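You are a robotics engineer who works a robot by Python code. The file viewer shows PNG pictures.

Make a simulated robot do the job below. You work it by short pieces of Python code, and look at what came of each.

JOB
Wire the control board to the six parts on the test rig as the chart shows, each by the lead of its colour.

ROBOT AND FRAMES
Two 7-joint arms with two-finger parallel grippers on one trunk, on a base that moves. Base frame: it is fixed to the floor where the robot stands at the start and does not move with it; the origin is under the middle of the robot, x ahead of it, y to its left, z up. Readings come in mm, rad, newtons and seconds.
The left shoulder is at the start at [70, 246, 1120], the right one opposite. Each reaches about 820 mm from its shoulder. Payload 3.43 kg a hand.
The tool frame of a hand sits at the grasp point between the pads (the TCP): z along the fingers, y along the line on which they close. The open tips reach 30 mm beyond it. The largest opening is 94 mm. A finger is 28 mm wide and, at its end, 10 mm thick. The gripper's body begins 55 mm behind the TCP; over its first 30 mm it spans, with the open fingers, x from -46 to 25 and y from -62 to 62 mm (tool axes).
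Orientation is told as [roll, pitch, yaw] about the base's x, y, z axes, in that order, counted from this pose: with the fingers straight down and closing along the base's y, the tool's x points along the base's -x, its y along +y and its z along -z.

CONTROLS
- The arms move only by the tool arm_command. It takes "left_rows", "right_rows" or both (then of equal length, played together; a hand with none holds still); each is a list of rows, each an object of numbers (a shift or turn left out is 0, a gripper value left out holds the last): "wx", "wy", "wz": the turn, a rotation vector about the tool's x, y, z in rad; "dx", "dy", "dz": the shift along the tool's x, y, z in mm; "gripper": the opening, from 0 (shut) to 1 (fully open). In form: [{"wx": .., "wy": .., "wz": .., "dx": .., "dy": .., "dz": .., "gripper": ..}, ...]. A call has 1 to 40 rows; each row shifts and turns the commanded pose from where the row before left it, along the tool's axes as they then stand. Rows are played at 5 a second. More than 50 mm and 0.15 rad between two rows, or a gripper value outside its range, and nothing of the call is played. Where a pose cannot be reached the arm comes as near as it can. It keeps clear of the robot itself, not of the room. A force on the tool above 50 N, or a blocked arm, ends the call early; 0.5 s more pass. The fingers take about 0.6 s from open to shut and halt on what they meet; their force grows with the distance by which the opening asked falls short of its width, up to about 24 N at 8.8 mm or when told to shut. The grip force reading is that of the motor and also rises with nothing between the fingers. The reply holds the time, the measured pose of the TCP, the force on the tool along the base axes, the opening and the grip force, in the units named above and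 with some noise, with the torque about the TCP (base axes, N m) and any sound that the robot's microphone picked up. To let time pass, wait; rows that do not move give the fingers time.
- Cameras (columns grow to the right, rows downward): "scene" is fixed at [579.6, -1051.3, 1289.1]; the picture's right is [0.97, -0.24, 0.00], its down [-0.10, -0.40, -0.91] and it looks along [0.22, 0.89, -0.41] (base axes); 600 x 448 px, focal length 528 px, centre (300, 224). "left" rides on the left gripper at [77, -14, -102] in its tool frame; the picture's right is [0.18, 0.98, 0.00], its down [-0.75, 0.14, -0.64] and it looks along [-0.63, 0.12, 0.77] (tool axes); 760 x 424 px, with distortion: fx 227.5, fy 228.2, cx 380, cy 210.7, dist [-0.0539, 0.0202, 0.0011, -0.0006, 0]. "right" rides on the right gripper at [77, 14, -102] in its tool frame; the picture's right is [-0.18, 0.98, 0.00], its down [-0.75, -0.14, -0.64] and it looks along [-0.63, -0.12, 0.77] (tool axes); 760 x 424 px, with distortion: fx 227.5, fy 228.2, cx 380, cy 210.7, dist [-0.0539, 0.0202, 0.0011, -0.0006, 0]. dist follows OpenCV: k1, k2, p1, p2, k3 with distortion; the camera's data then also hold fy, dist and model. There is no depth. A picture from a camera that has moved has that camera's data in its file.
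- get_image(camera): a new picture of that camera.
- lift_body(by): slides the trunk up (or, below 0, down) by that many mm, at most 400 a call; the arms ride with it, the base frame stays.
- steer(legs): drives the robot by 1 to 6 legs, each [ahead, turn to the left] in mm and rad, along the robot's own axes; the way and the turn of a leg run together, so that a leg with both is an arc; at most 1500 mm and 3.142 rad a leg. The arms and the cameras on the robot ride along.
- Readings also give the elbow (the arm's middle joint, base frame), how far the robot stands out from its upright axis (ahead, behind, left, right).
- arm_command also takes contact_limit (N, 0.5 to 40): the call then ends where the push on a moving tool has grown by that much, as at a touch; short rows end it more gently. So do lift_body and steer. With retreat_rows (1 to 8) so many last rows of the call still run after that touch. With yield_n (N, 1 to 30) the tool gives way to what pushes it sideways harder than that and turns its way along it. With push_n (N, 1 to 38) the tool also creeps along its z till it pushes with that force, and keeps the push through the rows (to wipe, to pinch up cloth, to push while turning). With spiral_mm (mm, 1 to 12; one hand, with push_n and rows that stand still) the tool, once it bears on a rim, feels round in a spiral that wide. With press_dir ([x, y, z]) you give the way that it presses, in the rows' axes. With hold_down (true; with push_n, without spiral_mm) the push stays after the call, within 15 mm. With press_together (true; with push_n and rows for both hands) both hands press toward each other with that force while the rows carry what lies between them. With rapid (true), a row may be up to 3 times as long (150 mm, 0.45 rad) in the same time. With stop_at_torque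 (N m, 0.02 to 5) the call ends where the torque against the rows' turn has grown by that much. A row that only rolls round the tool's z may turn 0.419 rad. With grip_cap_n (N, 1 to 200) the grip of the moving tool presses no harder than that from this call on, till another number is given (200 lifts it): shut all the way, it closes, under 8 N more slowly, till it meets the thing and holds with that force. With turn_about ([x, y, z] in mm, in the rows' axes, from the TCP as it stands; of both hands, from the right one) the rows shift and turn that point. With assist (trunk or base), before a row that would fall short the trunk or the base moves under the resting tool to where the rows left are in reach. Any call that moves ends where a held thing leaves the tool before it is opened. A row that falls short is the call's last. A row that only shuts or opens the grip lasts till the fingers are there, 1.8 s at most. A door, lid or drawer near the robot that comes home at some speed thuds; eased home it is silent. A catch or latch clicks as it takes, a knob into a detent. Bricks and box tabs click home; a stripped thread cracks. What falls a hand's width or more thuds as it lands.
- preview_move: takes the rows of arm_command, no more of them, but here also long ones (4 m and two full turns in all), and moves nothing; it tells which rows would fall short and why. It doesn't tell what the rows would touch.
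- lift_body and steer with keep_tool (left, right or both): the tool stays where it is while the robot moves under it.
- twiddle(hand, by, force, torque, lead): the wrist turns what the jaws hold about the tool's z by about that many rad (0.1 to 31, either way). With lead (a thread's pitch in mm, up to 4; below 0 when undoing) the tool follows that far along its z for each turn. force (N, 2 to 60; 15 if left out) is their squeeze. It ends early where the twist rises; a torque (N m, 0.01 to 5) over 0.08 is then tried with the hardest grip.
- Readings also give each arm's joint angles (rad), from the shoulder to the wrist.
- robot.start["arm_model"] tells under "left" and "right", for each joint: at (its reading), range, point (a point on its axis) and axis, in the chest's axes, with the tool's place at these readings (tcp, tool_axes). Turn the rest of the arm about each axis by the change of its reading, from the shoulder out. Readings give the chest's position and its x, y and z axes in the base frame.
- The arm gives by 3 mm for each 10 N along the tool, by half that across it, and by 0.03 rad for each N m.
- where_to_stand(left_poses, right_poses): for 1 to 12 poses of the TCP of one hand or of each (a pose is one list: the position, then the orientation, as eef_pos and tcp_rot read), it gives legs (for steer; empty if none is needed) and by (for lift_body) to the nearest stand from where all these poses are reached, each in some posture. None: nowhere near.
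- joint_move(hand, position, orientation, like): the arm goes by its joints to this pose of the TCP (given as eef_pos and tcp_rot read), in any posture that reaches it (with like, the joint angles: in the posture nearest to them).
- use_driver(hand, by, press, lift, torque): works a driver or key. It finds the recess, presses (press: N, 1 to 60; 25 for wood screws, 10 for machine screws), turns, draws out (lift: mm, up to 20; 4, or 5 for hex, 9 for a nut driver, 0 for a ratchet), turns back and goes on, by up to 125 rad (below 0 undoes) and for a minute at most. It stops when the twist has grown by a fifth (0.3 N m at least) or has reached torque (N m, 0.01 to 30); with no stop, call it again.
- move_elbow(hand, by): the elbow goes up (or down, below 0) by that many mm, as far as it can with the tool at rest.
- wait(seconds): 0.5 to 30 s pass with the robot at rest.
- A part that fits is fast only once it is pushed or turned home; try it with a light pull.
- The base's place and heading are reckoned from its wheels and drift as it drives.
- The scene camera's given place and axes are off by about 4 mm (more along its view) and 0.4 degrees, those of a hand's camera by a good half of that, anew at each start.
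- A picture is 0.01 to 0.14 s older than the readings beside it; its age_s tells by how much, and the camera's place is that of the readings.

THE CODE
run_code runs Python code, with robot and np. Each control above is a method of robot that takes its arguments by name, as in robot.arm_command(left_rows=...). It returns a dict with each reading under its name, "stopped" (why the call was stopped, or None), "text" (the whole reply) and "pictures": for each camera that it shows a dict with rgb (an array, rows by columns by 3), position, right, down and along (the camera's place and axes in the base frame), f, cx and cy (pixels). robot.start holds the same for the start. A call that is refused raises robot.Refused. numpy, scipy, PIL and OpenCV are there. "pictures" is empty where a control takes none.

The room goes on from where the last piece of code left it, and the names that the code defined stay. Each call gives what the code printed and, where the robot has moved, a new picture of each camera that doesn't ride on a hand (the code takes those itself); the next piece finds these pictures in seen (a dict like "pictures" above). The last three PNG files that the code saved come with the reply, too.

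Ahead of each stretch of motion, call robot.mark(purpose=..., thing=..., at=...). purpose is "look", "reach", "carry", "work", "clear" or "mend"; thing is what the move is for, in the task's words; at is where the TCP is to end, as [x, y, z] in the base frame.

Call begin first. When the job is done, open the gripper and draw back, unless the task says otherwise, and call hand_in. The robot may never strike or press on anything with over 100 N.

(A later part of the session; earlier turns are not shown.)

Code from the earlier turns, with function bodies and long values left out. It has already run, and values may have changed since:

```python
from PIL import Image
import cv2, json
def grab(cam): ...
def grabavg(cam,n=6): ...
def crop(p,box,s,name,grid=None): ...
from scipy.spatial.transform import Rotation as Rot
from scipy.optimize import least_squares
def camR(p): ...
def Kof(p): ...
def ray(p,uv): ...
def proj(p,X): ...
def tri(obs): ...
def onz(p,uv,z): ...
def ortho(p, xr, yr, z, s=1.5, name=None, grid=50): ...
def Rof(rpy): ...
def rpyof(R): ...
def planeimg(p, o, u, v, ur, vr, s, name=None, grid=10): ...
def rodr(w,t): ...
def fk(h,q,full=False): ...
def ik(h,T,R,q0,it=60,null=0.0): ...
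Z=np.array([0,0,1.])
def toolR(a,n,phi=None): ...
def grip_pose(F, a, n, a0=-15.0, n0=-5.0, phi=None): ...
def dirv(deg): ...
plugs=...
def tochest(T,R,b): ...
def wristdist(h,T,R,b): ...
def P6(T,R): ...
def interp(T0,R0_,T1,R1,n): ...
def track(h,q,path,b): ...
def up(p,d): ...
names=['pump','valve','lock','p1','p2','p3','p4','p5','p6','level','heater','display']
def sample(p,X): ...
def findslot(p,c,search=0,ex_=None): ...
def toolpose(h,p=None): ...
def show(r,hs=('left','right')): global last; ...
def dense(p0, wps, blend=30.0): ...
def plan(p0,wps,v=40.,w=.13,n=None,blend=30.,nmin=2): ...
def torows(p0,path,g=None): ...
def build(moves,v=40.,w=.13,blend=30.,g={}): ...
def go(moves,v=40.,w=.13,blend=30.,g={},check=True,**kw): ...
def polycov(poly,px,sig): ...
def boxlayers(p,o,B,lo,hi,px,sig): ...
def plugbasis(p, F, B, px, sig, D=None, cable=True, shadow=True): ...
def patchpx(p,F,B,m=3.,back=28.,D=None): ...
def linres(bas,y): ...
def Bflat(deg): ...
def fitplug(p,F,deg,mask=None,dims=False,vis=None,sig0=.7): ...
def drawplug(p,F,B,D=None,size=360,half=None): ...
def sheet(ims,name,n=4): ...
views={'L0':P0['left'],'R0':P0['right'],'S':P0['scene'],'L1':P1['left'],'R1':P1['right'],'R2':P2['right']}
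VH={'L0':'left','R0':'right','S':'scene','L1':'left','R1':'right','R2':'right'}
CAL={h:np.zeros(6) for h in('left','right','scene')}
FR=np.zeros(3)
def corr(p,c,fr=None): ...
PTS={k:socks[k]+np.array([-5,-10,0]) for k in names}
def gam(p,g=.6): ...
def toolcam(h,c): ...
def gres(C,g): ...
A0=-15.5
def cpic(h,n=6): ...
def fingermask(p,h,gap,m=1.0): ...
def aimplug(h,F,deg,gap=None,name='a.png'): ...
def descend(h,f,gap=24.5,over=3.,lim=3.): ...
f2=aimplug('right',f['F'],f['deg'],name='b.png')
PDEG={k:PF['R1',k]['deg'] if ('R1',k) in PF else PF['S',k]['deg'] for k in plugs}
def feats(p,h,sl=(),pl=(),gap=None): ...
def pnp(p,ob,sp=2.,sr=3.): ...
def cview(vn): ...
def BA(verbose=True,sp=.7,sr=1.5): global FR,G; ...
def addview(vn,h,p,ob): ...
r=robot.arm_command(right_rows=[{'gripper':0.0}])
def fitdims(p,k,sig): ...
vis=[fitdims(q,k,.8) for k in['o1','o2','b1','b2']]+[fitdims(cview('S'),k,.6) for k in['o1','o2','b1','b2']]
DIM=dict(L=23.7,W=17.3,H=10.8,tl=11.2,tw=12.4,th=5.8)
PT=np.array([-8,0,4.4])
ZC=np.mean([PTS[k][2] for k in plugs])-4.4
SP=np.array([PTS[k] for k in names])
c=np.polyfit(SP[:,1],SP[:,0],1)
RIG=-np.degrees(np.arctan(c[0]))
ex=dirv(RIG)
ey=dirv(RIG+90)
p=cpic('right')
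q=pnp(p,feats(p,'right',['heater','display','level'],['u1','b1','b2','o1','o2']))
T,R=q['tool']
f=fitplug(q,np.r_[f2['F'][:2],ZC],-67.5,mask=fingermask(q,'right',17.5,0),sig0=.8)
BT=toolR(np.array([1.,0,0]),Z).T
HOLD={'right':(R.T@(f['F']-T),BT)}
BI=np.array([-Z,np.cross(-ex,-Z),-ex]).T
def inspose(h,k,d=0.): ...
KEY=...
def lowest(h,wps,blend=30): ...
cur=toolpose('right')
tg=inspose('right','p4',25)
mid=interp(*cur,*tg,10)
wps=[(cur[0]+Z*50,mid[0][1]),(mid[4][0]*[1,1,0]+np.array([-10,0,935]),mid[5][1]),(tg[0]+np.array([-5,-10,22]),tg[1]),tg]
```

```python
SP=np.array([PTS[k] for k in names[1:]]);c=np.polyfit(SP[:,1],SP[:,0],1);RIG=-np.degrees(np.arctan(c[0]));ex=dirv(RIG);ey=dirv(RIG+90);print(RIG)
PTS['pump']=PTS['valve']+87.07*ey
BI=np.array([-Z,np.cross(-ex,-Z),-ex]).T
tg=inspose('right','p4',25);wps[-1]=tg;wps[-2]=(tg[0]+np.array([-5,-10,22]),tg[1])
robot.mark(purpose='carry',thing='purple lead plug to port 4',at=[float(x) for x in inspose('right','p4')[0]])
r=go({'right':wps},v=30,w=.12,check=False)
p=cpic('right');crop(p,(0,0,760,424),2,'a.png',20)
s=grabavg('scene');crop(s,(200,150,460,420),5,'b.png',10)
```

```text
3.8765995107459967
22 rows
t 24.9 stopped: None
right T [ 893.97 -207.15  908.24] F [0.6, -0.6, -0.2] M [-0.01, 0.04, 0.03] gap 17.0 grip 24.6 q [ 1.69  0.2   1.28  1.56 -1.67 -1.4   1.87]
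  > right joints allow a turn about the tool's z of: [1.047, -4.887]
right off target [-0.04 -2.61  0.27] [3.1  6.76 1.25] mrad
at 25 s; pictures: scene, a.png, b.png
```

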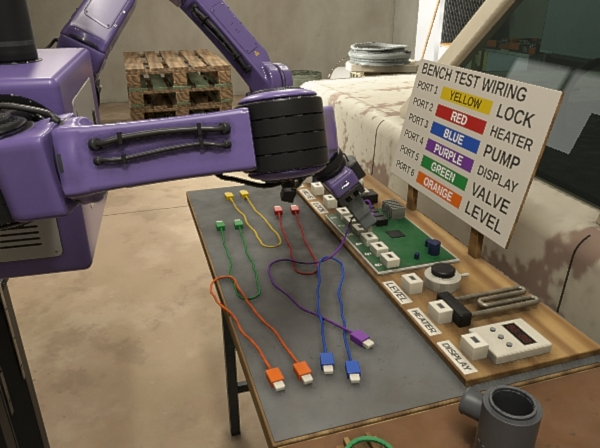

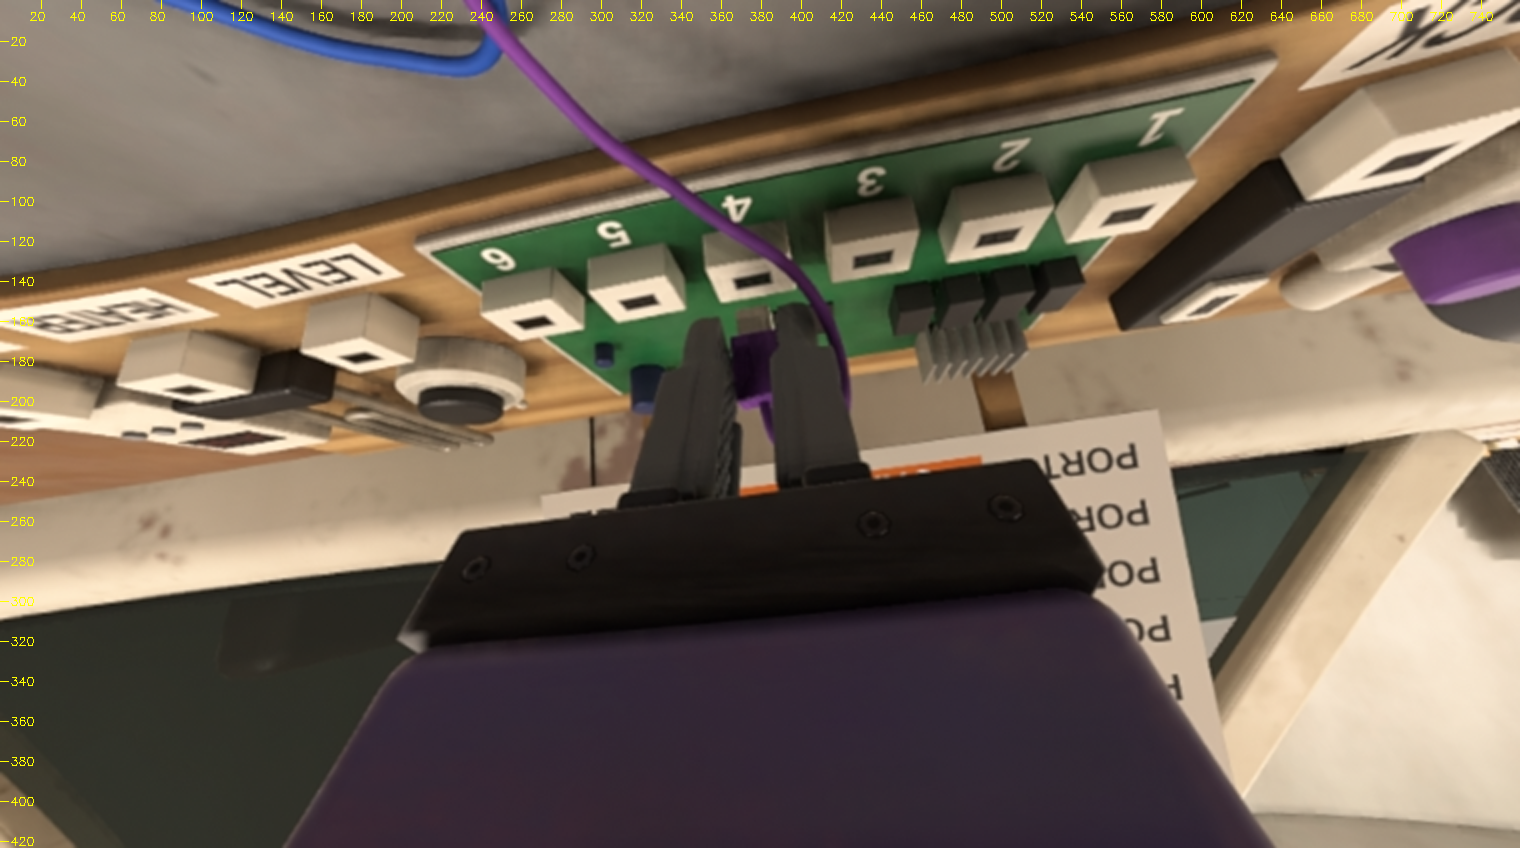

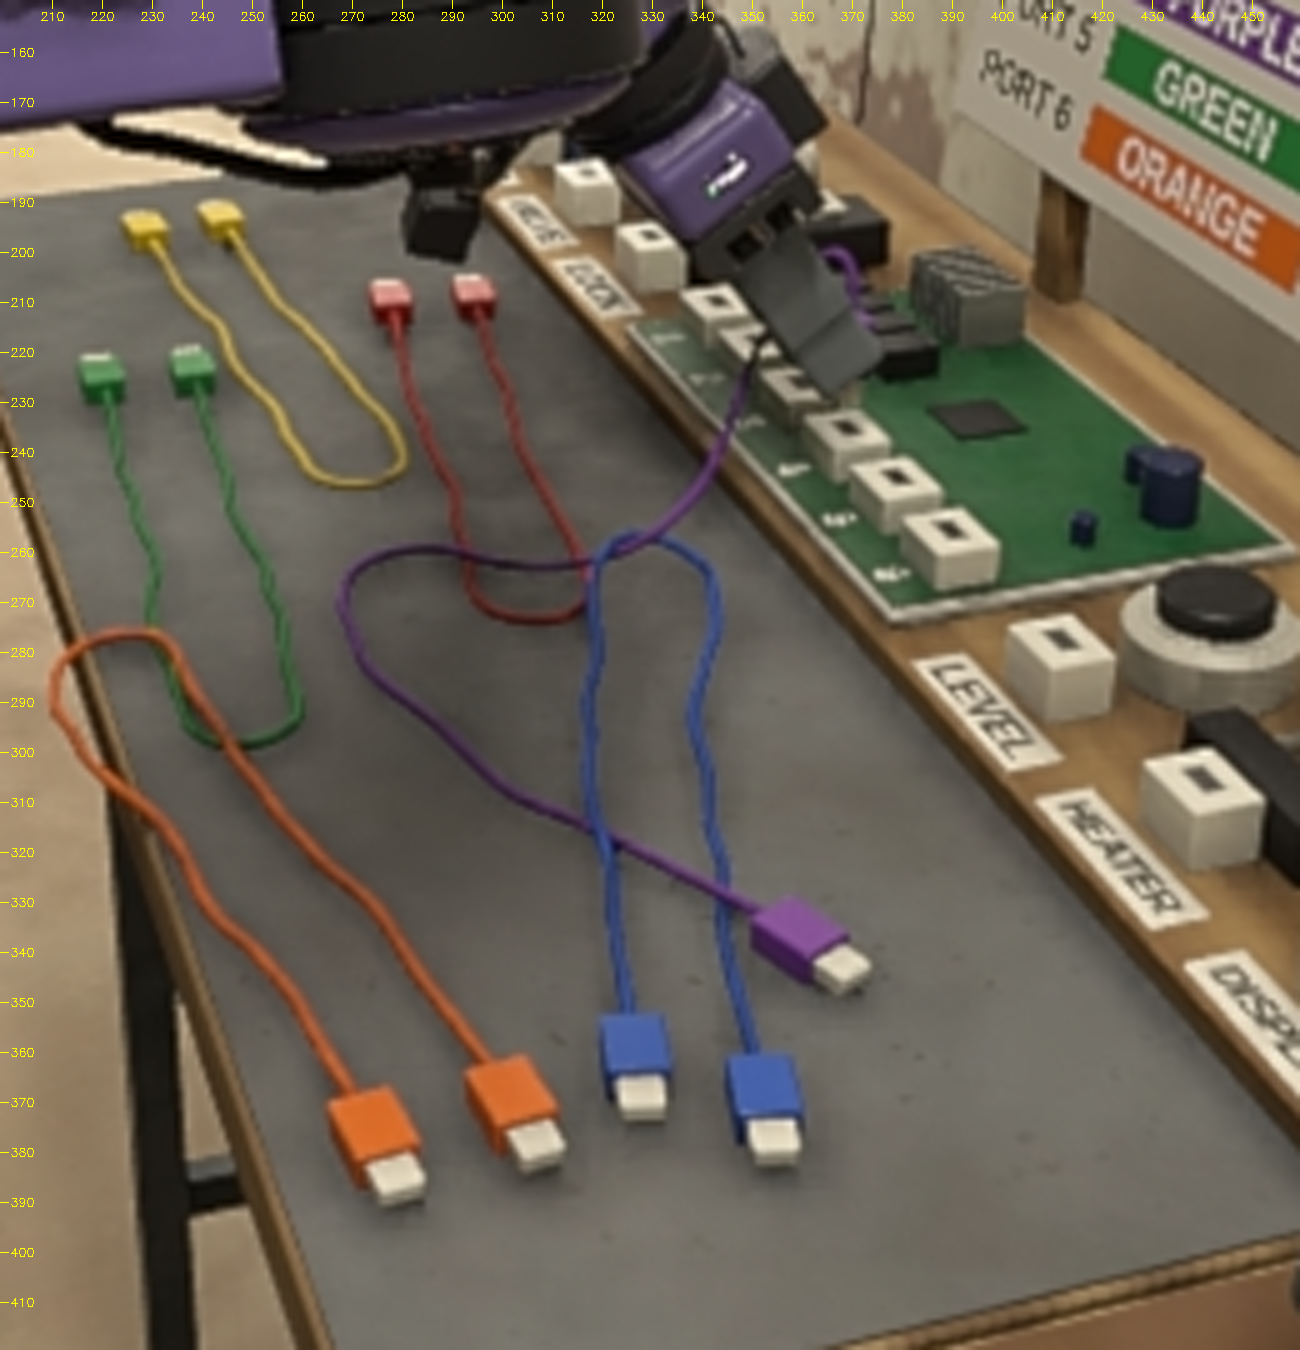

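```python
def fithand(p,h,vis=None,gap=17.3):
    T,R=p['tool'];Ft,Bt=HOLD[h];F=T+R@Ft;B=R@Bt
    M=patchpx(p,F,B,m=2,back=26)&fingermask(p,h,gap,0.);yy,xx=np.nonzero(M);px=np.c_[xx,yy].astype(float);y=p['rgb'][yy,xx].astype(float)
    def pose(x): return F+B@np.array([x[0],x[1],0]),B@rodr(Z,np.radians(x[2]))
    r=least_squares(lambda x:linres(plugbasis(p,*pose(x),px,.8,shadow=False),y),np.zeros(3),loss='soft_l1',f_scale=10)
    print('in hand: slip along %.2f, sideways %.2f, turn %.1f deg, rms %.1f'%(*r.x,np.sqrt(np.mean(r.fun**2))))
    if vis is not None: vis.append(drawplug(p,F,B,size=480))
    return r.x
def slotsq(p,h,ks):
    ob=feats(p,h,ks);q=pnp(p,ob);ob=feats(q,h,ks);return pnp(p,ob),ob
def report(q,h,k):
    T,R=q['tool'];Ft,Bt=HOLD[h];F=T+R@Ft;B=R@Bt;tip=F+12*B[:,0];d=tip-PTS[k]
    print('tip from slot: x %.2f y %.2f z %.2f'%(d@ex,d@ey,d[2]),'tilt mrad',Rot.from_matrix(B@BI.T).as_rotvec()*1000)
def drawsock(p,k,size=480,half=40,extra=None):
    c=proj(p,PTS[k]+Z*10)[0];s=size/(2*half);A=np.array([[s,0,-s*(c[0]-half)],[0,s,-s*(c[1]-half)]]);im=cv2.warpAffine(gam(p,.75)['rgb'],A,(size,size),flags=cv2.INTER_CUBIC)
    def poly(W,col): cv2.polylines(im,[((proj(p,W)@A[:,:2].T+A[:,2])*16).round().astype(np.int32)],True,col,1,cv2.LINE_AA,4)
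    for a,b in((3.7,6.7),(12,15)): poly([PTS[k]+ex*a*i+ey*b*j for i,j in((1,1),(1,-1),(-1,-1),(-1,1))],(0,255,0))
    if extra is not None:
        F,B=extra
        for a in(0,11.5): poly([F+B@np.array([a,6.2*i,3*j]) for i,j in((1,1),(1,-1),(-1,-1),(-1,1))],(0,255,255))
    return im
q,ob=slotsq(p,'right',['lock','p1','p2','p3','p4','p5','p6','level','heater'])
vis=[];fithand(q,'right',vis);report(q,'right','p4')
T,R=q['tool'];FB=(T+R@HOLD['right'][0],R@HOLD['right'][1])
vis.append(drawsock(q,'p4',extra=FB));vis.append(drawsock(corr(s,CAL['scene'],FR),'p4',half=18,extra=FB));sheet(vis,'a.png',3)
addview('R4','right',p,ob);BA(['p4','display']);q=cview('R4');
```

```text
pnp shift [-0.98  1.52 -1.  ] rot [0.78 0.55 0.02] sd(cam) [0.17 0.49 0.16 2.89 0.59 0.51] rms 0.4 ['lock', 'p1', 'p2', 'p3', 'p5', 'p6', 'level', 'heater']
pnp shift [-0.98  1.52 -1.  ] rot [0.78 0.55 0.03] sd(cam) [0.17 0.49 0.16 2.89 0.59 0.51] rms 0.39 ['lock', 'p1', 'p2', 'p3', 'p5', 'p6', 'level', 'heater']
in hand: slip along 0.30, sideways 0.34, turn 1.4 deg, rms 12.1
tip from slot: x -1.42 y -0.76 z 12.02 tilt mrad [3.89 7.31 1.28]
cost 16.968554425114114
left [-0.67 -0.87 -3.18  1.45 -2.38 -0.27] +- [0.18 0.45 0.67 1.83 1.24 1.17]
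right [0.85 0.02 0.58 2.61 2.28 1.37] +- [0.17 0.43 0.66 1.46 1.06 1.  ]
scene [-1.13  1.38 -3.57 -1.18 -2.68 -0.33] +- [2.11 1.44 2.35 1.11 1.89 2.19]
frame [-2.86 -5.72 -3.98] G [ 13.54   0.54  30.31   0.29  24.71  38.83  21.32 -63.25] grms 0.5610827879940085
{'R2': 0.04, 'R1': 0.05, 'L1': 0.03, 'S': 0.04, 'L0': 0.06, 'R0': 0.03, 'R3': 0.07, 'R4': 0.02}
R2 [ 0.72 -0.54  1.17] [-0.62 -1.08 -0.33]
R1 [-0.28  0.46 -0.44] [-0.12  1.04  0.88]
L1 [ 0.33 -0.66 -0.23] [-0.15 -0.35 -0.57]
L0 [-0.05  0.06  0.23] [-0.52 -0.16  0.26]
R0 [ 0.11 -0.02  0.09] [ 0.13 -0.4  -0.25]
R3 [-0.21 -0.22 -0.24] [-0.32  0.42  0.32]
R4 [-0.47  0.87 -0.36] [0.48 0.43 0.22]
display [ 941.36 -545.81  852.08] [0.68 0.65 0.81]
p4 [ 918.22 -203.54  852.09] [0.7  0.6  0.81]
at 25 s; pictures: a.png
```

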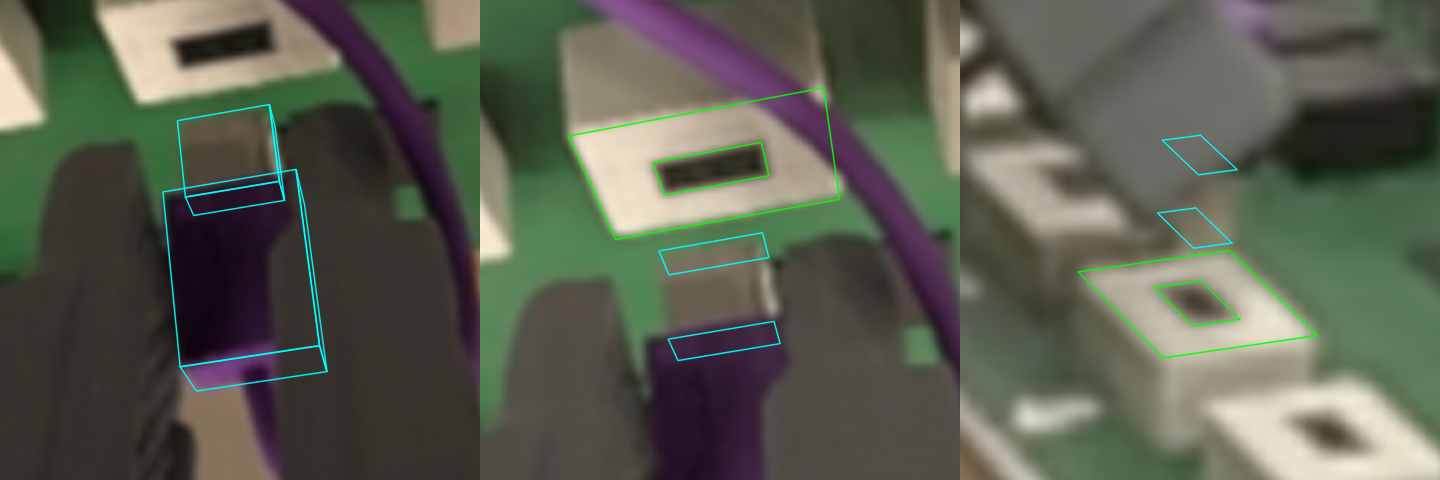

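```python
def vpic(vn):
    h=VH[vn];raw=views[vn];p=corr(raw,CAL[h]);p['raw']=raw;T,R=toolpose(h,raw);q=cview(vn)
    dR=camR(q)@camR(p).T;q['tool']=(q['position']+dR@(T-p['position']),dR@R);return q
ZC=np.mean([PTS[k][2] for k in plugs])-4.4
q3=vpic('R3');T,R=q3['tool'];f=fitplug(q3,np.r_[f2['F'][:2],ZC],-67.5,mask=fingermask(q3,'right',25),sig0=.8)
Ft=R.T@(f['F']-T);print(Ft,'corner',Bflat(f['deg']).T@(T+R@np.array([-14,0,30])-f['F']));Ft[1]=0;HOLD['right']=(Ft,BT)
q=vpic('R4');report(q,'right','p4');fithand(q,'right')
T,R=q['tool'];FB=(T+R@HOLD['right'][0],R@HOLD['right'][1])
sc=corr(s,CAL['scene'],FR)
ims=[planeimg(gam(sc,.7),PTS['p4']-6.3*ey,ex,-Z,(-20,20),(-32,8),14,grid=0)]
im=ims[0]
for x in(-3.5,3.5): cv2.line(im,(int((x+20)*14),0),(int((x+20)*14),560),(0,255,255),1)
ims.append(planeimg(gam(sc,.7),PTS['p4']-6.3*ey,ex,-Z,(-20,20),(-32,8),14,grid=5));sheet(ims,'a.png',2)
```

```text
[-1.44  0.3  39.77] corner [-15.19   0.44  -4.73]
tip from slot: x -1.19 y -0.81 z 11.82 tilt mrad [3.58 7.19 1.47]
in hand: slip along 0.25, sideways 0.35, turn 1.4 deg, rms 12.1
at 25 s; pictures: a.png
```

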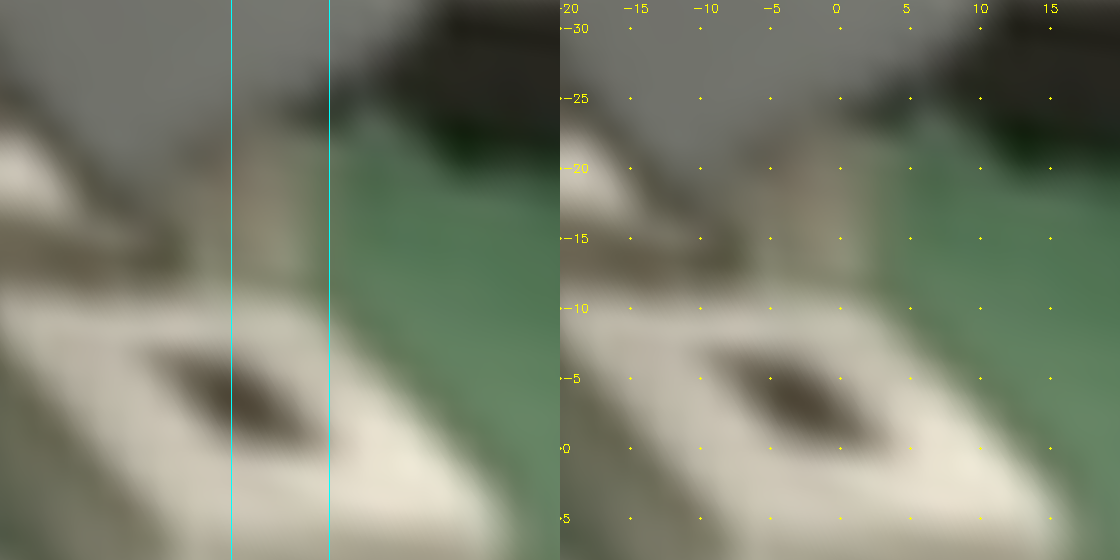

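```python
def insert(h,k,q,bias=(0,0),lim=10.,end=-2.,step=1.5):
    cur=q['tool'];Ft,Bt=HOLD[h];H=(cur[0]+cur[1]@Ft-PTS[k])[2];b=bias[0]*ex+bias[1]*ey
    def ps(d): T,R=inspose(h,k,d);return T+b,R
    top=min(H-2,21.)
    path=plan(cur,[ps(top),ps(15.)],v=4.,w=.02,blend=2,nmin=3)+[ps(d) for d in np.arange(15-step,end-.01,-step)]
    r=robot.arm_command(**{h+'_rows':torows(cur,path)},contact_limit=lim);print(len(path),'rows');show(r,[h]);return r
def look(h,k,ks,name='a.png'):
    p=cpic(h);q,ob=slotsq(p,h,ks);report(q,h,k);vis=[];x=fithand(q,h,vis)
    T,R=q['tool'];vis.append(drawsock(q,k,extra=(T+R@HOLD[h][0],R@HOLD[h][1])))
    vis.append(drawsock(corr(grabavg('scene'),CAL['scene'],FR),k,half=22));sheet(vis,name,3);q['raw']=p['raw'];q['ob']=ob;return q
robot.mark(purpose='work',thing='purple plug into port 4',at=[float(x) for x in inspose('right','p4')[0]])
r=insert('right','p4',q,bias=(-.1,0))
KS=['lock','p1','p2','p3','p5','p6','level','heater']
q=look('right','p4',KS)
```

```text
16 rows
t 28.4 stopped: None
right T [ 894.16 -204.66  888.54] F [1.9, -0.8, 9.6] M [-0.05, -0.31, 0.0] gap 17.0 grip 23.8 q [ 1.63  0.19  1.28  1.55 -1.76 -1.39  1.9 ]
  > right joints allow a turn about the tool's z of: [1.047, -4.887]
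pnp shift [-0.75 -0.62 -0.57] rot [1.69 0.42 1.41] sd(cam) [0.21 0.47 0.14 2.9  0.79 0.58] rms 0.27 ['p1', 'p2', 'p5', 'p6', 'level', 'heater']
pnp shift [-0.75 -0.63 -0.57] rot [1.69 0.42 1.41] sd(cam) [0.21 0.47 0.14 2.9  0.79 0.58] rms 0.27 ['p1', 'p2', 'p5', 'p6', 'level', 'heater']
tip from slot: x -0.16 y 0.22 z -7.54 tilt mrad [  1.64 -16.31   1.18]
in hand: slip along 0.38, sideways -0.11, turn 0.4 deg, rms 12.0
at 28 s; pictures: scene, a.png
```

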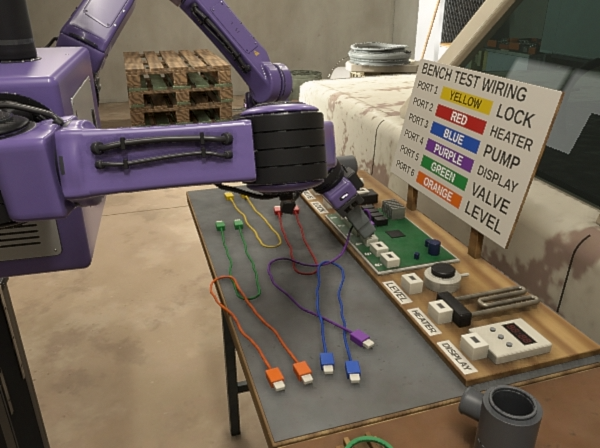

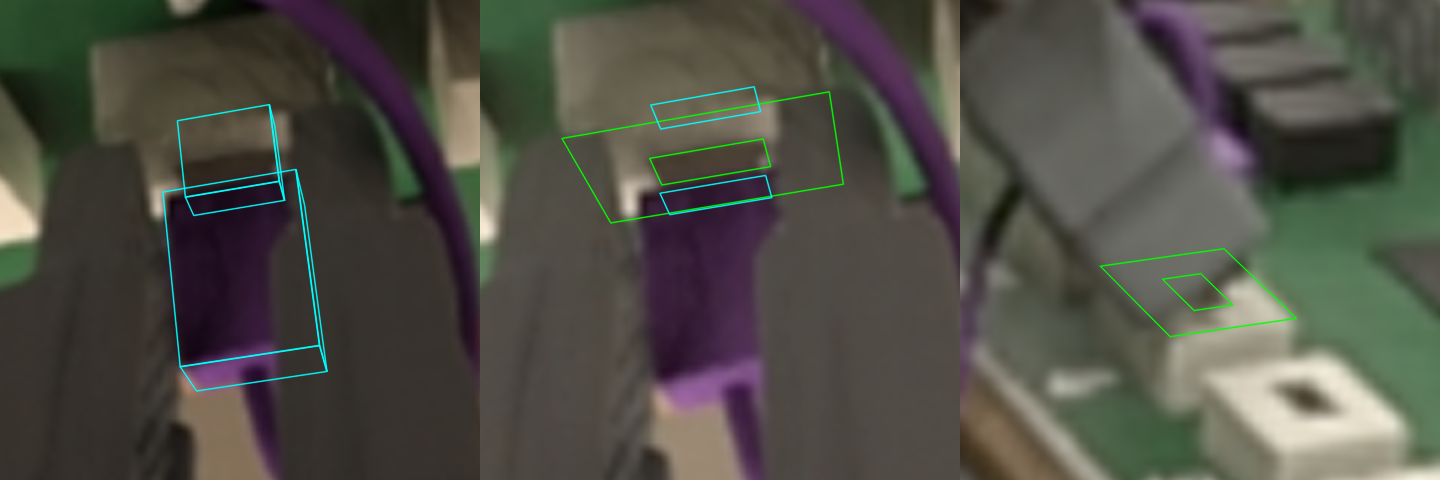

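```python
def press(h,n,dz=1.,dx=0.,dy=0.,rot=0.,lim=12.,hold=0):
    T,R=toolpose(h);cur=(T,R);P_=T+R@HOLD[h][0]-4*Z;path=[]
    for i in range(1,n+1):
        Q=rodr(ey,rot*i/n);path.append((P_+Q@(T-P_)-Z*dz*i+(ex*dx+ey*dy)*i/n,Q@R))
    path+=[path[-1]]*hold
    r=robot.arm_command(**{h+'_rows':torows(cur,path)},contact_limit=lim);show(r,[h]);return r
r=press('right',9,1.,dx=.6,rot=.03,lim=12)
q=look('right','p4',KS)
```

```text
t 30.4 stopped: None
right T [ 894.62 -204.08  884.43] F [1.8, -2.3, 18.9] M [0.01, -0.4, -0.03] gap 17.0 grip 24.0 q [ 1.63  0.18  1.28  1.53 -1.74 -1.38  1.88]
  > right joints allow a turn about the tool's z of: [1.222, -4.887]
  > heard: snap
pnp shift [-0.47 -0.78 -0.61] rot [ 0.67  0.33 -0.92] sd(cam) [0.2  0.46 0.13 2.88 0.77 0.57] rms 0.19 ['p1', 'p2', 'p5', 'p6', 'level', 'heater']
pnp shift [-0.47 -0.78 -0.61] rot [ 0.67  0.33 -0.92] sd(cam) [0.2  0.46 0.13 2.88 0.77 0.57] rms 0.19 ['p1', 'p2', 'p5', 'p6', 'level', 'heater']
tip from slot: x -0.20 y 0.18 z -12.09 tilt mrad [-1.44  0.89  0.97]
in hand: slip along 0.36, sideways 1.91, turn 4.5 deg, rms 7.2
at 30 s; pictures: scene, a.png
```

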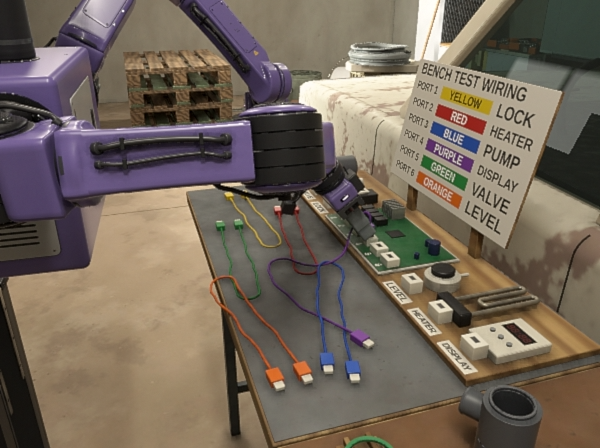

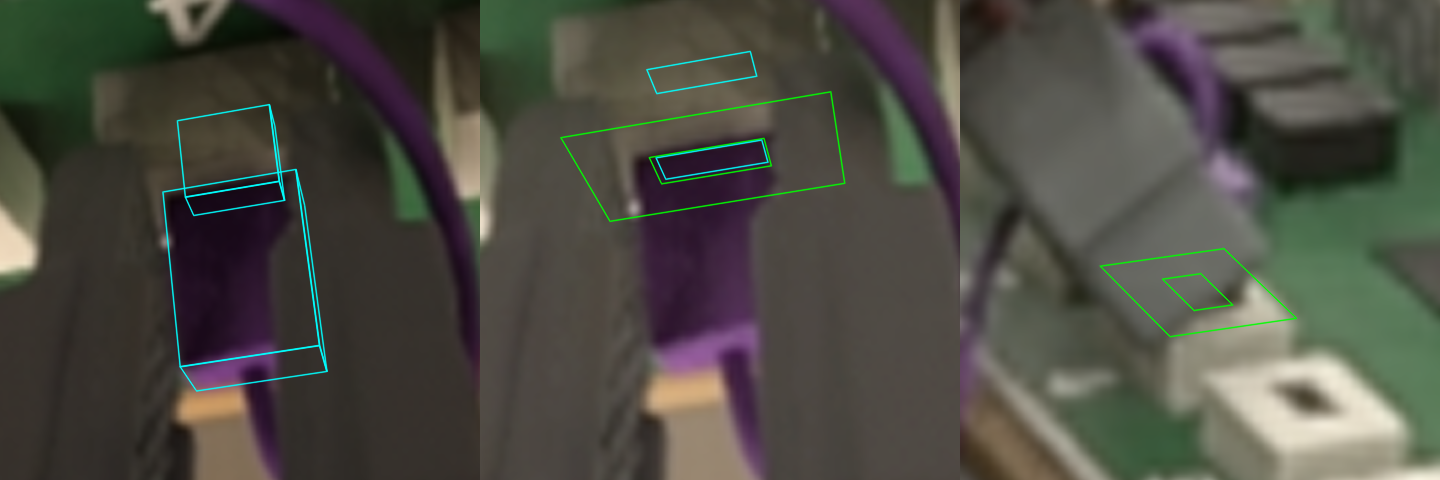

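```python
def pull(h,dz,dx=0.,dy=0.,rot=0.,n=4):
    T,R=toolpose(h);cur=(T,R);P_=T+R@HOLD[h][0]-4*Z;path=[]
    for i in range(1,n+1):
        Q=rodr(ey,rot*i/n);path.append((P_+Q@(T-P_)+(Z*dz+ex*dx+ey*dy)*i/n,Q@R))
    path+=[path[-1]]*2
    r=robot.arm_command(**{h+'_rows':torows(cur,path)});show(r,[h]);return r
r=pull('right',12.,dx=-.6,rot=-.034)
q=look('right','p4',KS)
```

```text
t 31.7 stopped: None
right T [ 894.4  -205.5   884.49] F [0.3, 1.3, -2.2] M [0.07, 0.11, 0.07] gap 17.0 grip 24.4 q [ 1.64  0.19  1.27  1.55 -1.75 -1.38  1.89]
  > right joints allow a turn about the tool's z of: [1.047, -4.887]
pnp shift [-0.5   0.26 -0.81] rot [0.72 0.39 0.52] sd(cam) [0.2  0.47 0.13 2.89 0.78 0.57] rms 0.17 ['p1', 'p2', 'p5', 'p6', 'level', 'heater']
pnp shift [-0.5   0.26 -0.81] rot [0.72 0.39 0.52] sd(cam) [0.2  0.47 0.13 2.89 0.78 0.57] rms 0.17 ['p1', 'p2', 'p5', 'p6', 'level', 'heater']
tip from slot: x -0.12 y 0.19 z -12.05 tilt mrad [ 2.53 -6.31  2.61]
in hand: slip along 0.44, sideways 1.83, turn 4.4 deg, rms 7.2
at 32 s; pictures: scene, a.png
```

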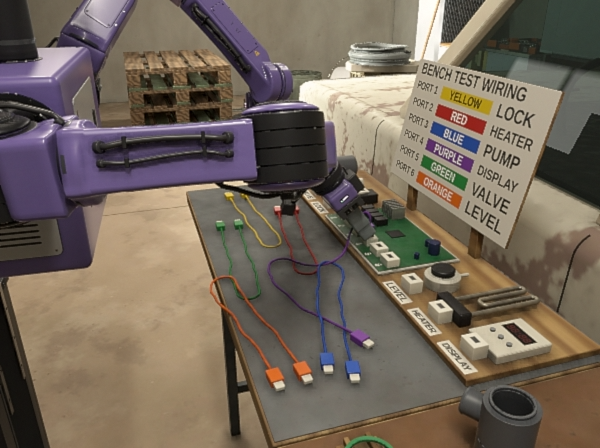

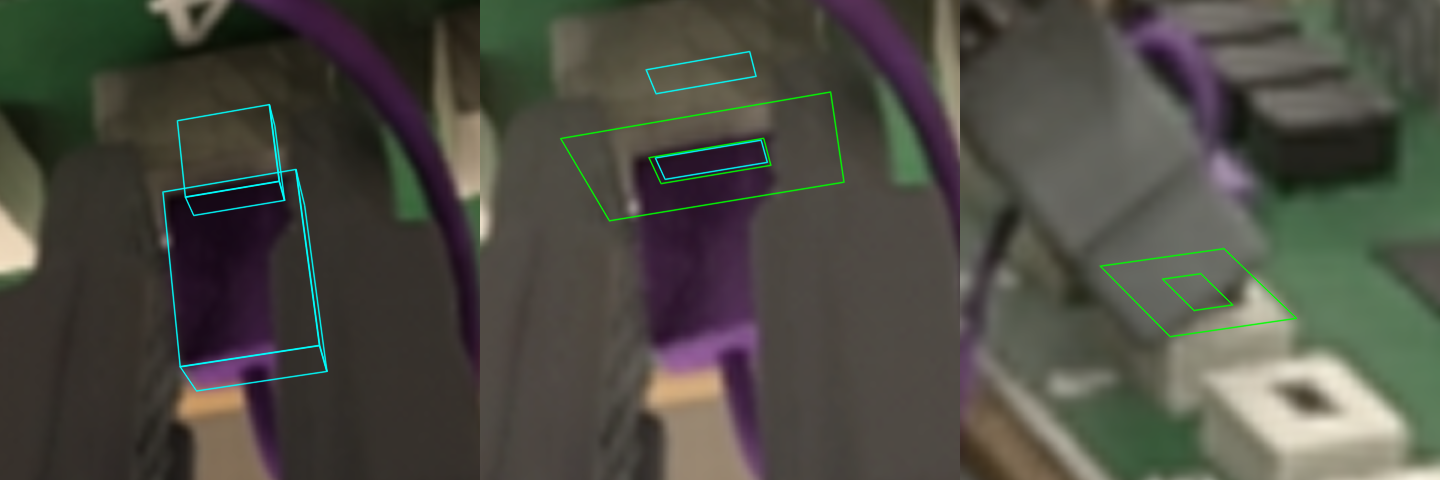

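```python
def release(h,wps_after=(),back=75,gap=25,gap2=None,v=35,w=.12,other=None):
    cur=toolpose(h);T,R=cur
    wps=[(T-R[:,2]*back,R)]+list(wps_after)
    path=plan(cur,wps,v=v,w=w,blend=25)
    rows=[{'gripper':gap/94}]+torows(cur,path,[None]*4+[None if gap2 is None else gap2/94]*(len(path)-4) if len(path)>4 else None)
    kw={h+'_rows':rows};hs=[h]
    if other:
        o='left' if h=='right' else 'right';c2=toolpose(o);kw[o+'_rows']=[{}]*(len(rows)-len(path))+torows(c2,plan(c2,other[0],v,w,n=len(path)),other[1]);hs.append(o)
    pv=robot.preview_move(**kw)
    if 'every row' not in pv['text']: print(pv['text']);return None
    r=robot.arm_command(**kw);print(len(rows),'rows');show(r,hs);return r
T,R=toolpose('right')
robot.mark(purpose='clear',thing='purple plug in port 4',at=[float(x) for x in T-R[:,2]*75])
r=release('right')
p=cpic('right');crop(p,(100,0,660,260),2.5,'a.png',20)
s=grabavg('scene');crop(s,(200,150,460,420),5,'b.png',10)
```

```text
6 rows
t 33.6 stopped: None
right T [ 849.85 -208.38  947.74] F [-0.3, -0.2, 0.1] M [0.02, -0.03, 0.02] gap 25.0 grip 0.0 q [ 1.78  0.25  1.31  1.76 -1.61 -1.52  2.02]
  > right joints allow a turn about the tool's z of: [0.873, -4.887]
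at 34 s; pictures: scene, a.png, b.png
```

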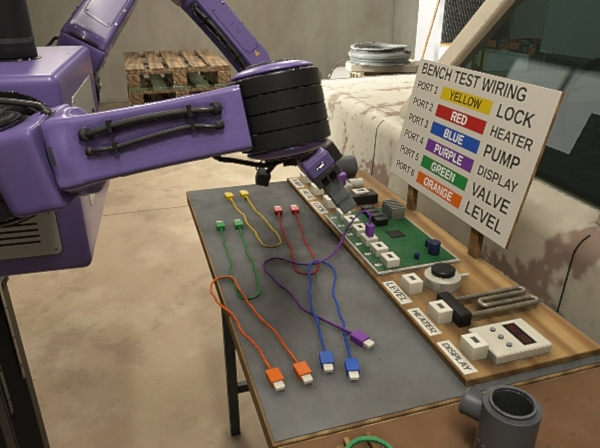

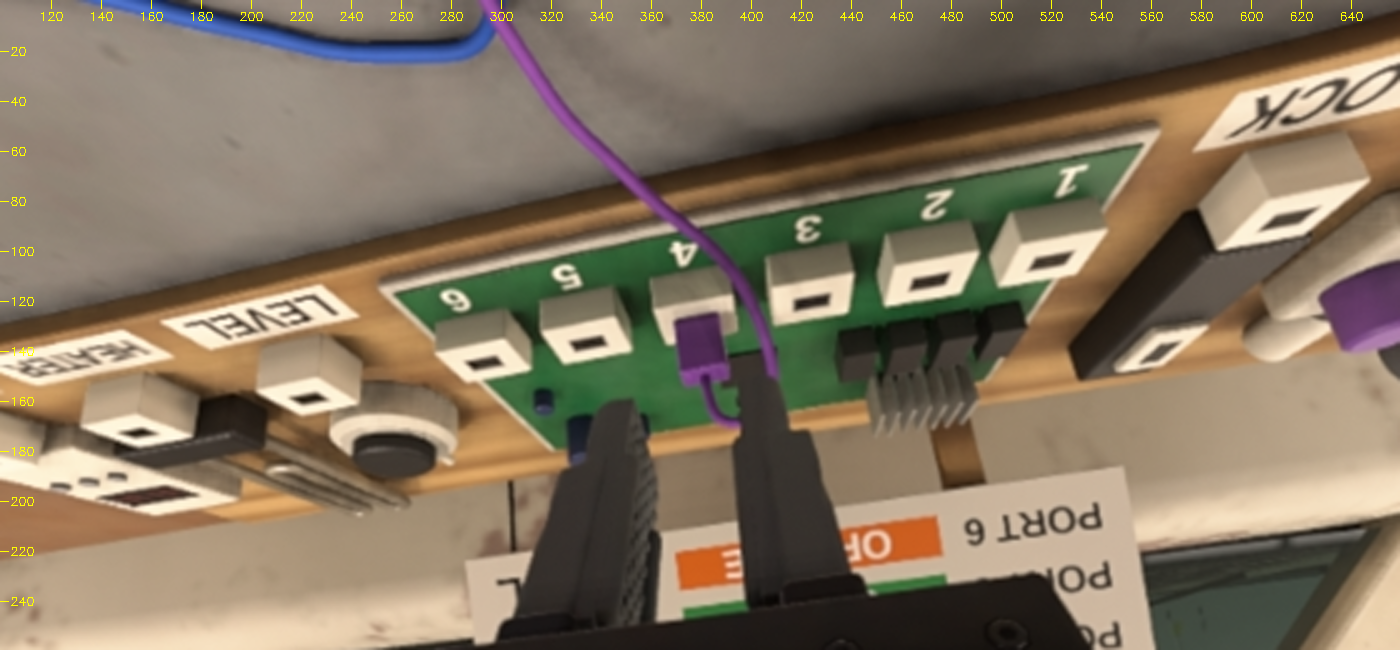

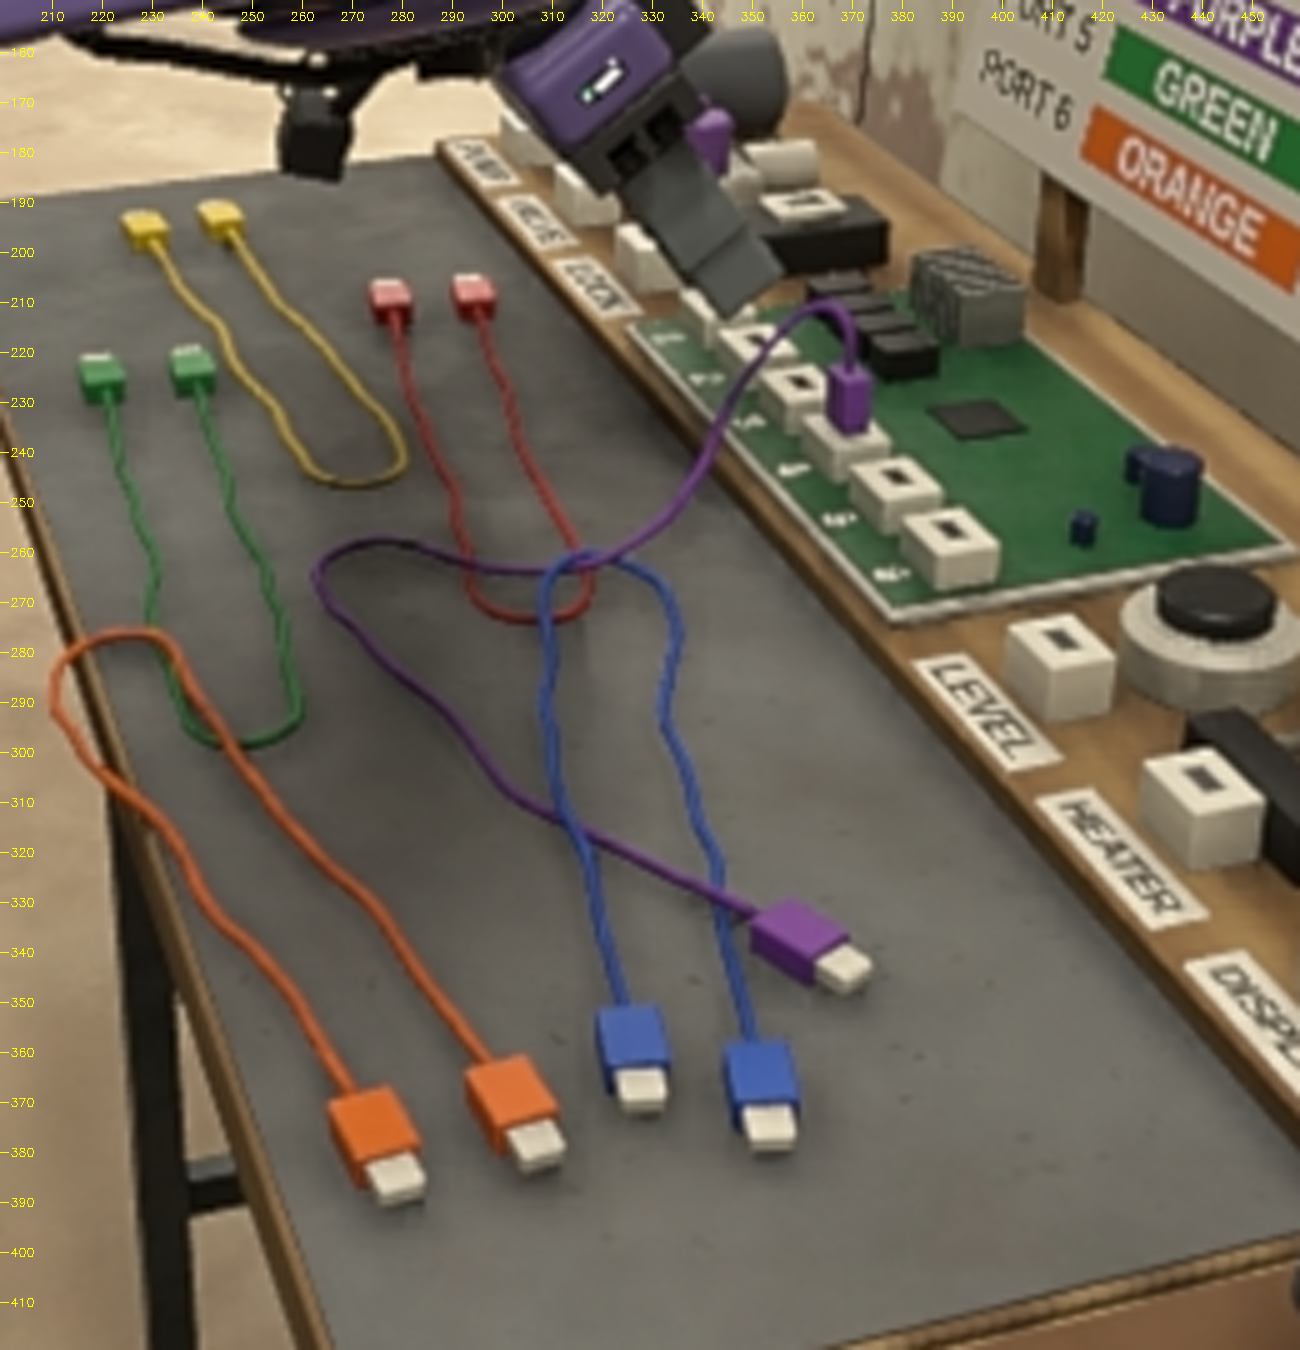

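```python
def scenepic():
    return corr(grabavg('scene',8),CAL['scene'],FR)
def sceneplug(s,uv,deg,vis=None):
    c=onz(s,uv,ZC+5.4);F=np.r_[c[:2],ZC]+12*dirv(deg);f=fitplug(s,F,deg,sig0=.6,vis=vis);print(f['F'],'%.1f rms %.1f'%(f['deg'],f['rms']));return f
s=scenepic();ortho(s,(620,980),(-600,-140),820,3,'a.png',20)
vis=[];NOW={'u1':sceneplug(s,(359,334),-71,vis),'b1':sceneplug(s,(325.5,357),-95,vis),'b2':sceneplug(s,(351.5,364),-95,vis)};sheet(vis,'b.png',3)
```

```text
[ 810.07 -480.58  823.85] -61.8 rms 8.9
[ 742.54 -516.64  823.85] -98.5 rms 8.9
[ 770.94 -539.29  823.85] -101.4 rms 9.9
at 34 s; pictures: a.png, b.png
```

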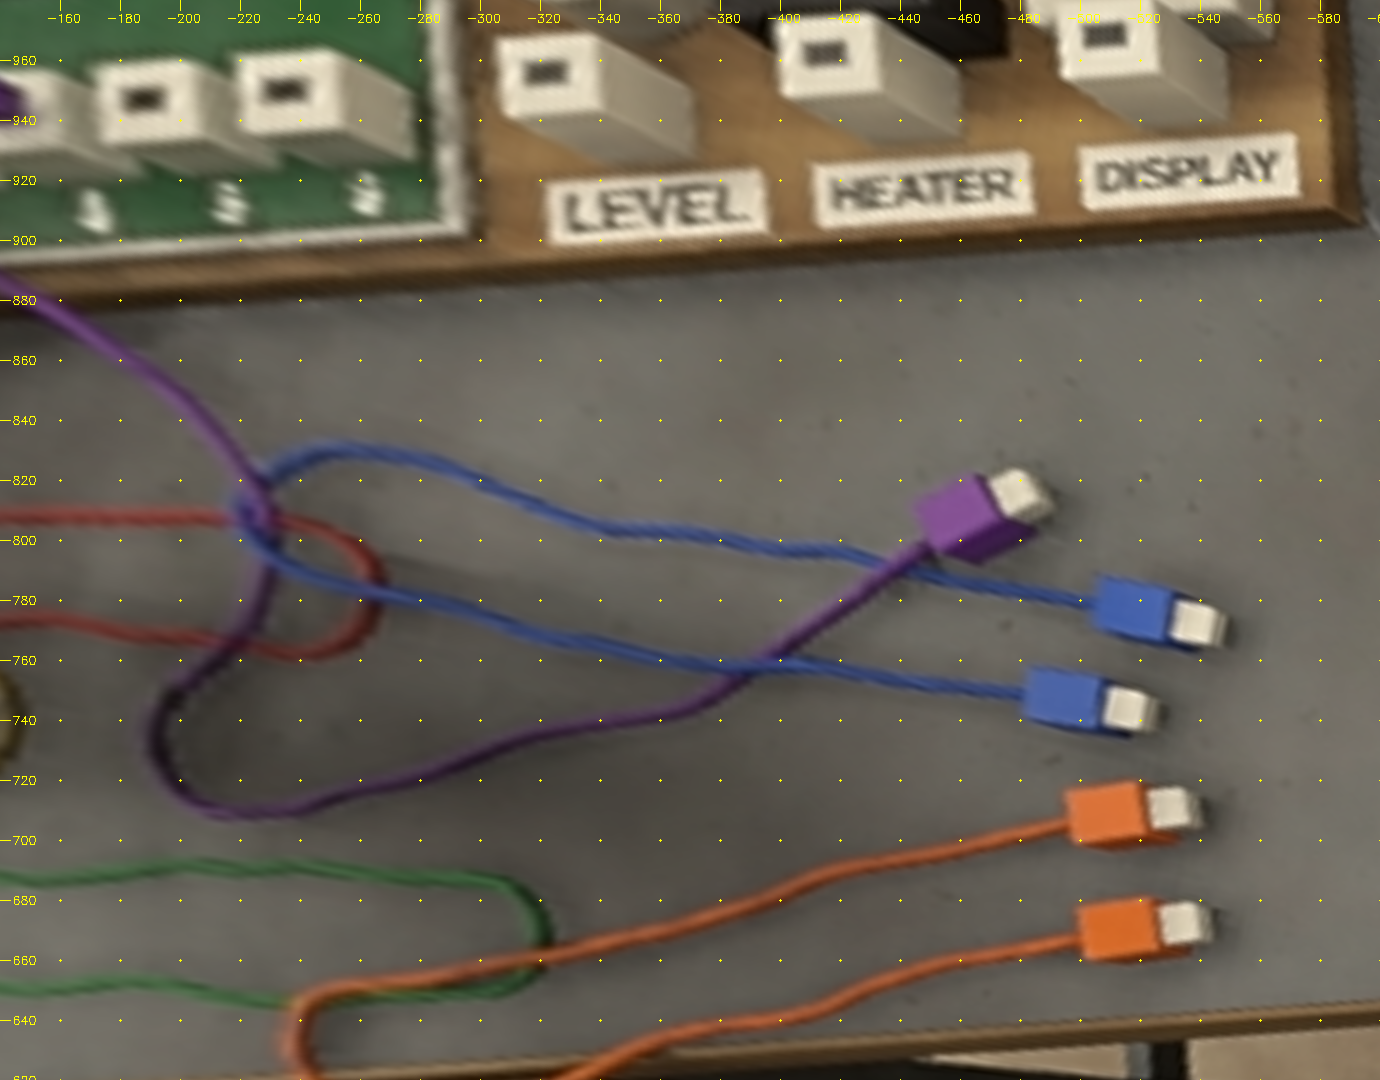

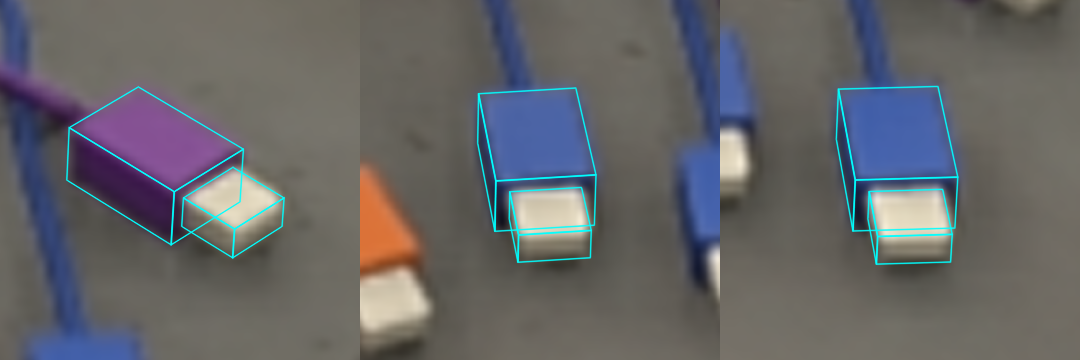

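```python
def hoverpose(f,H=45): return up(grip_pose(f['F'],dirv(f['deg']),Z,A0,-4.8),H)
hv=hoverpose(NOW['u1']);cur=toolpose('right');mid=interp(*cur,*hv,10)
wps=[(mid[6][0]*[1,1,0]+Z*940,mid[7][1]),hv]
robot.mark(purpose='reach',thing='second purple plug',at=[float(x) for x in hoverpose(NOW['u1'],0)[0]])
r=go({'right':wps},v=40,w=.14)
PDEG.update(u1=NOW['u1']['deg'])
p=cpic('right');q=pnp(p,feats(p,'right',['heater','display','level'],['o1','o2']))
vis=[];f=fitplug(q,NOW['u1']['F'],NOW['u1']['deg'],mask=fingermask(q,'right',25),sig0=.8,vis=vis);print(f['F'],f['deg'],f['rms'])
a=dirv(f['deg']);planeimg(q,np.r_[f['F'][:2],820],np.cross(a,Z),-a,(-50,50),(-30,60),9,'a.png',10);crop(p,(0,0,760,424),2,'b.png',20)
```

```text
preview: every row is in reach
20 rows
t 38.1 stopped: None
right T [ 794.59 -451.73  892.53] F [0.6, 0.6, 0.0] M [-0.02, 0.02, -0.01] gap 25.0 grip 0.0 q [ 1.77  0.47  1.    1.98 -1.16 -2.42  0.38]
  > right joints allow a turn about the tool's z of: [2.793, -3.491]
right off target [-0.31  0.61 -0.19] [ 3.77  7.7  -3.5 ] mrad
pnp shift [ 0.45  0.76 -1.3 ] rot [ 0.74 -1.34 -0.49] sd(cam) [0.56 0.35 0.16 1.59 2.02 0.76] rms 0.13 ['heater', 'display', 'level', 'o1', 'o2']
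[ 810.22 -480.57  823.85] -61.77891421787768 7.897998753950647
at 38 s; pictures: scene, a.png, b.png
```

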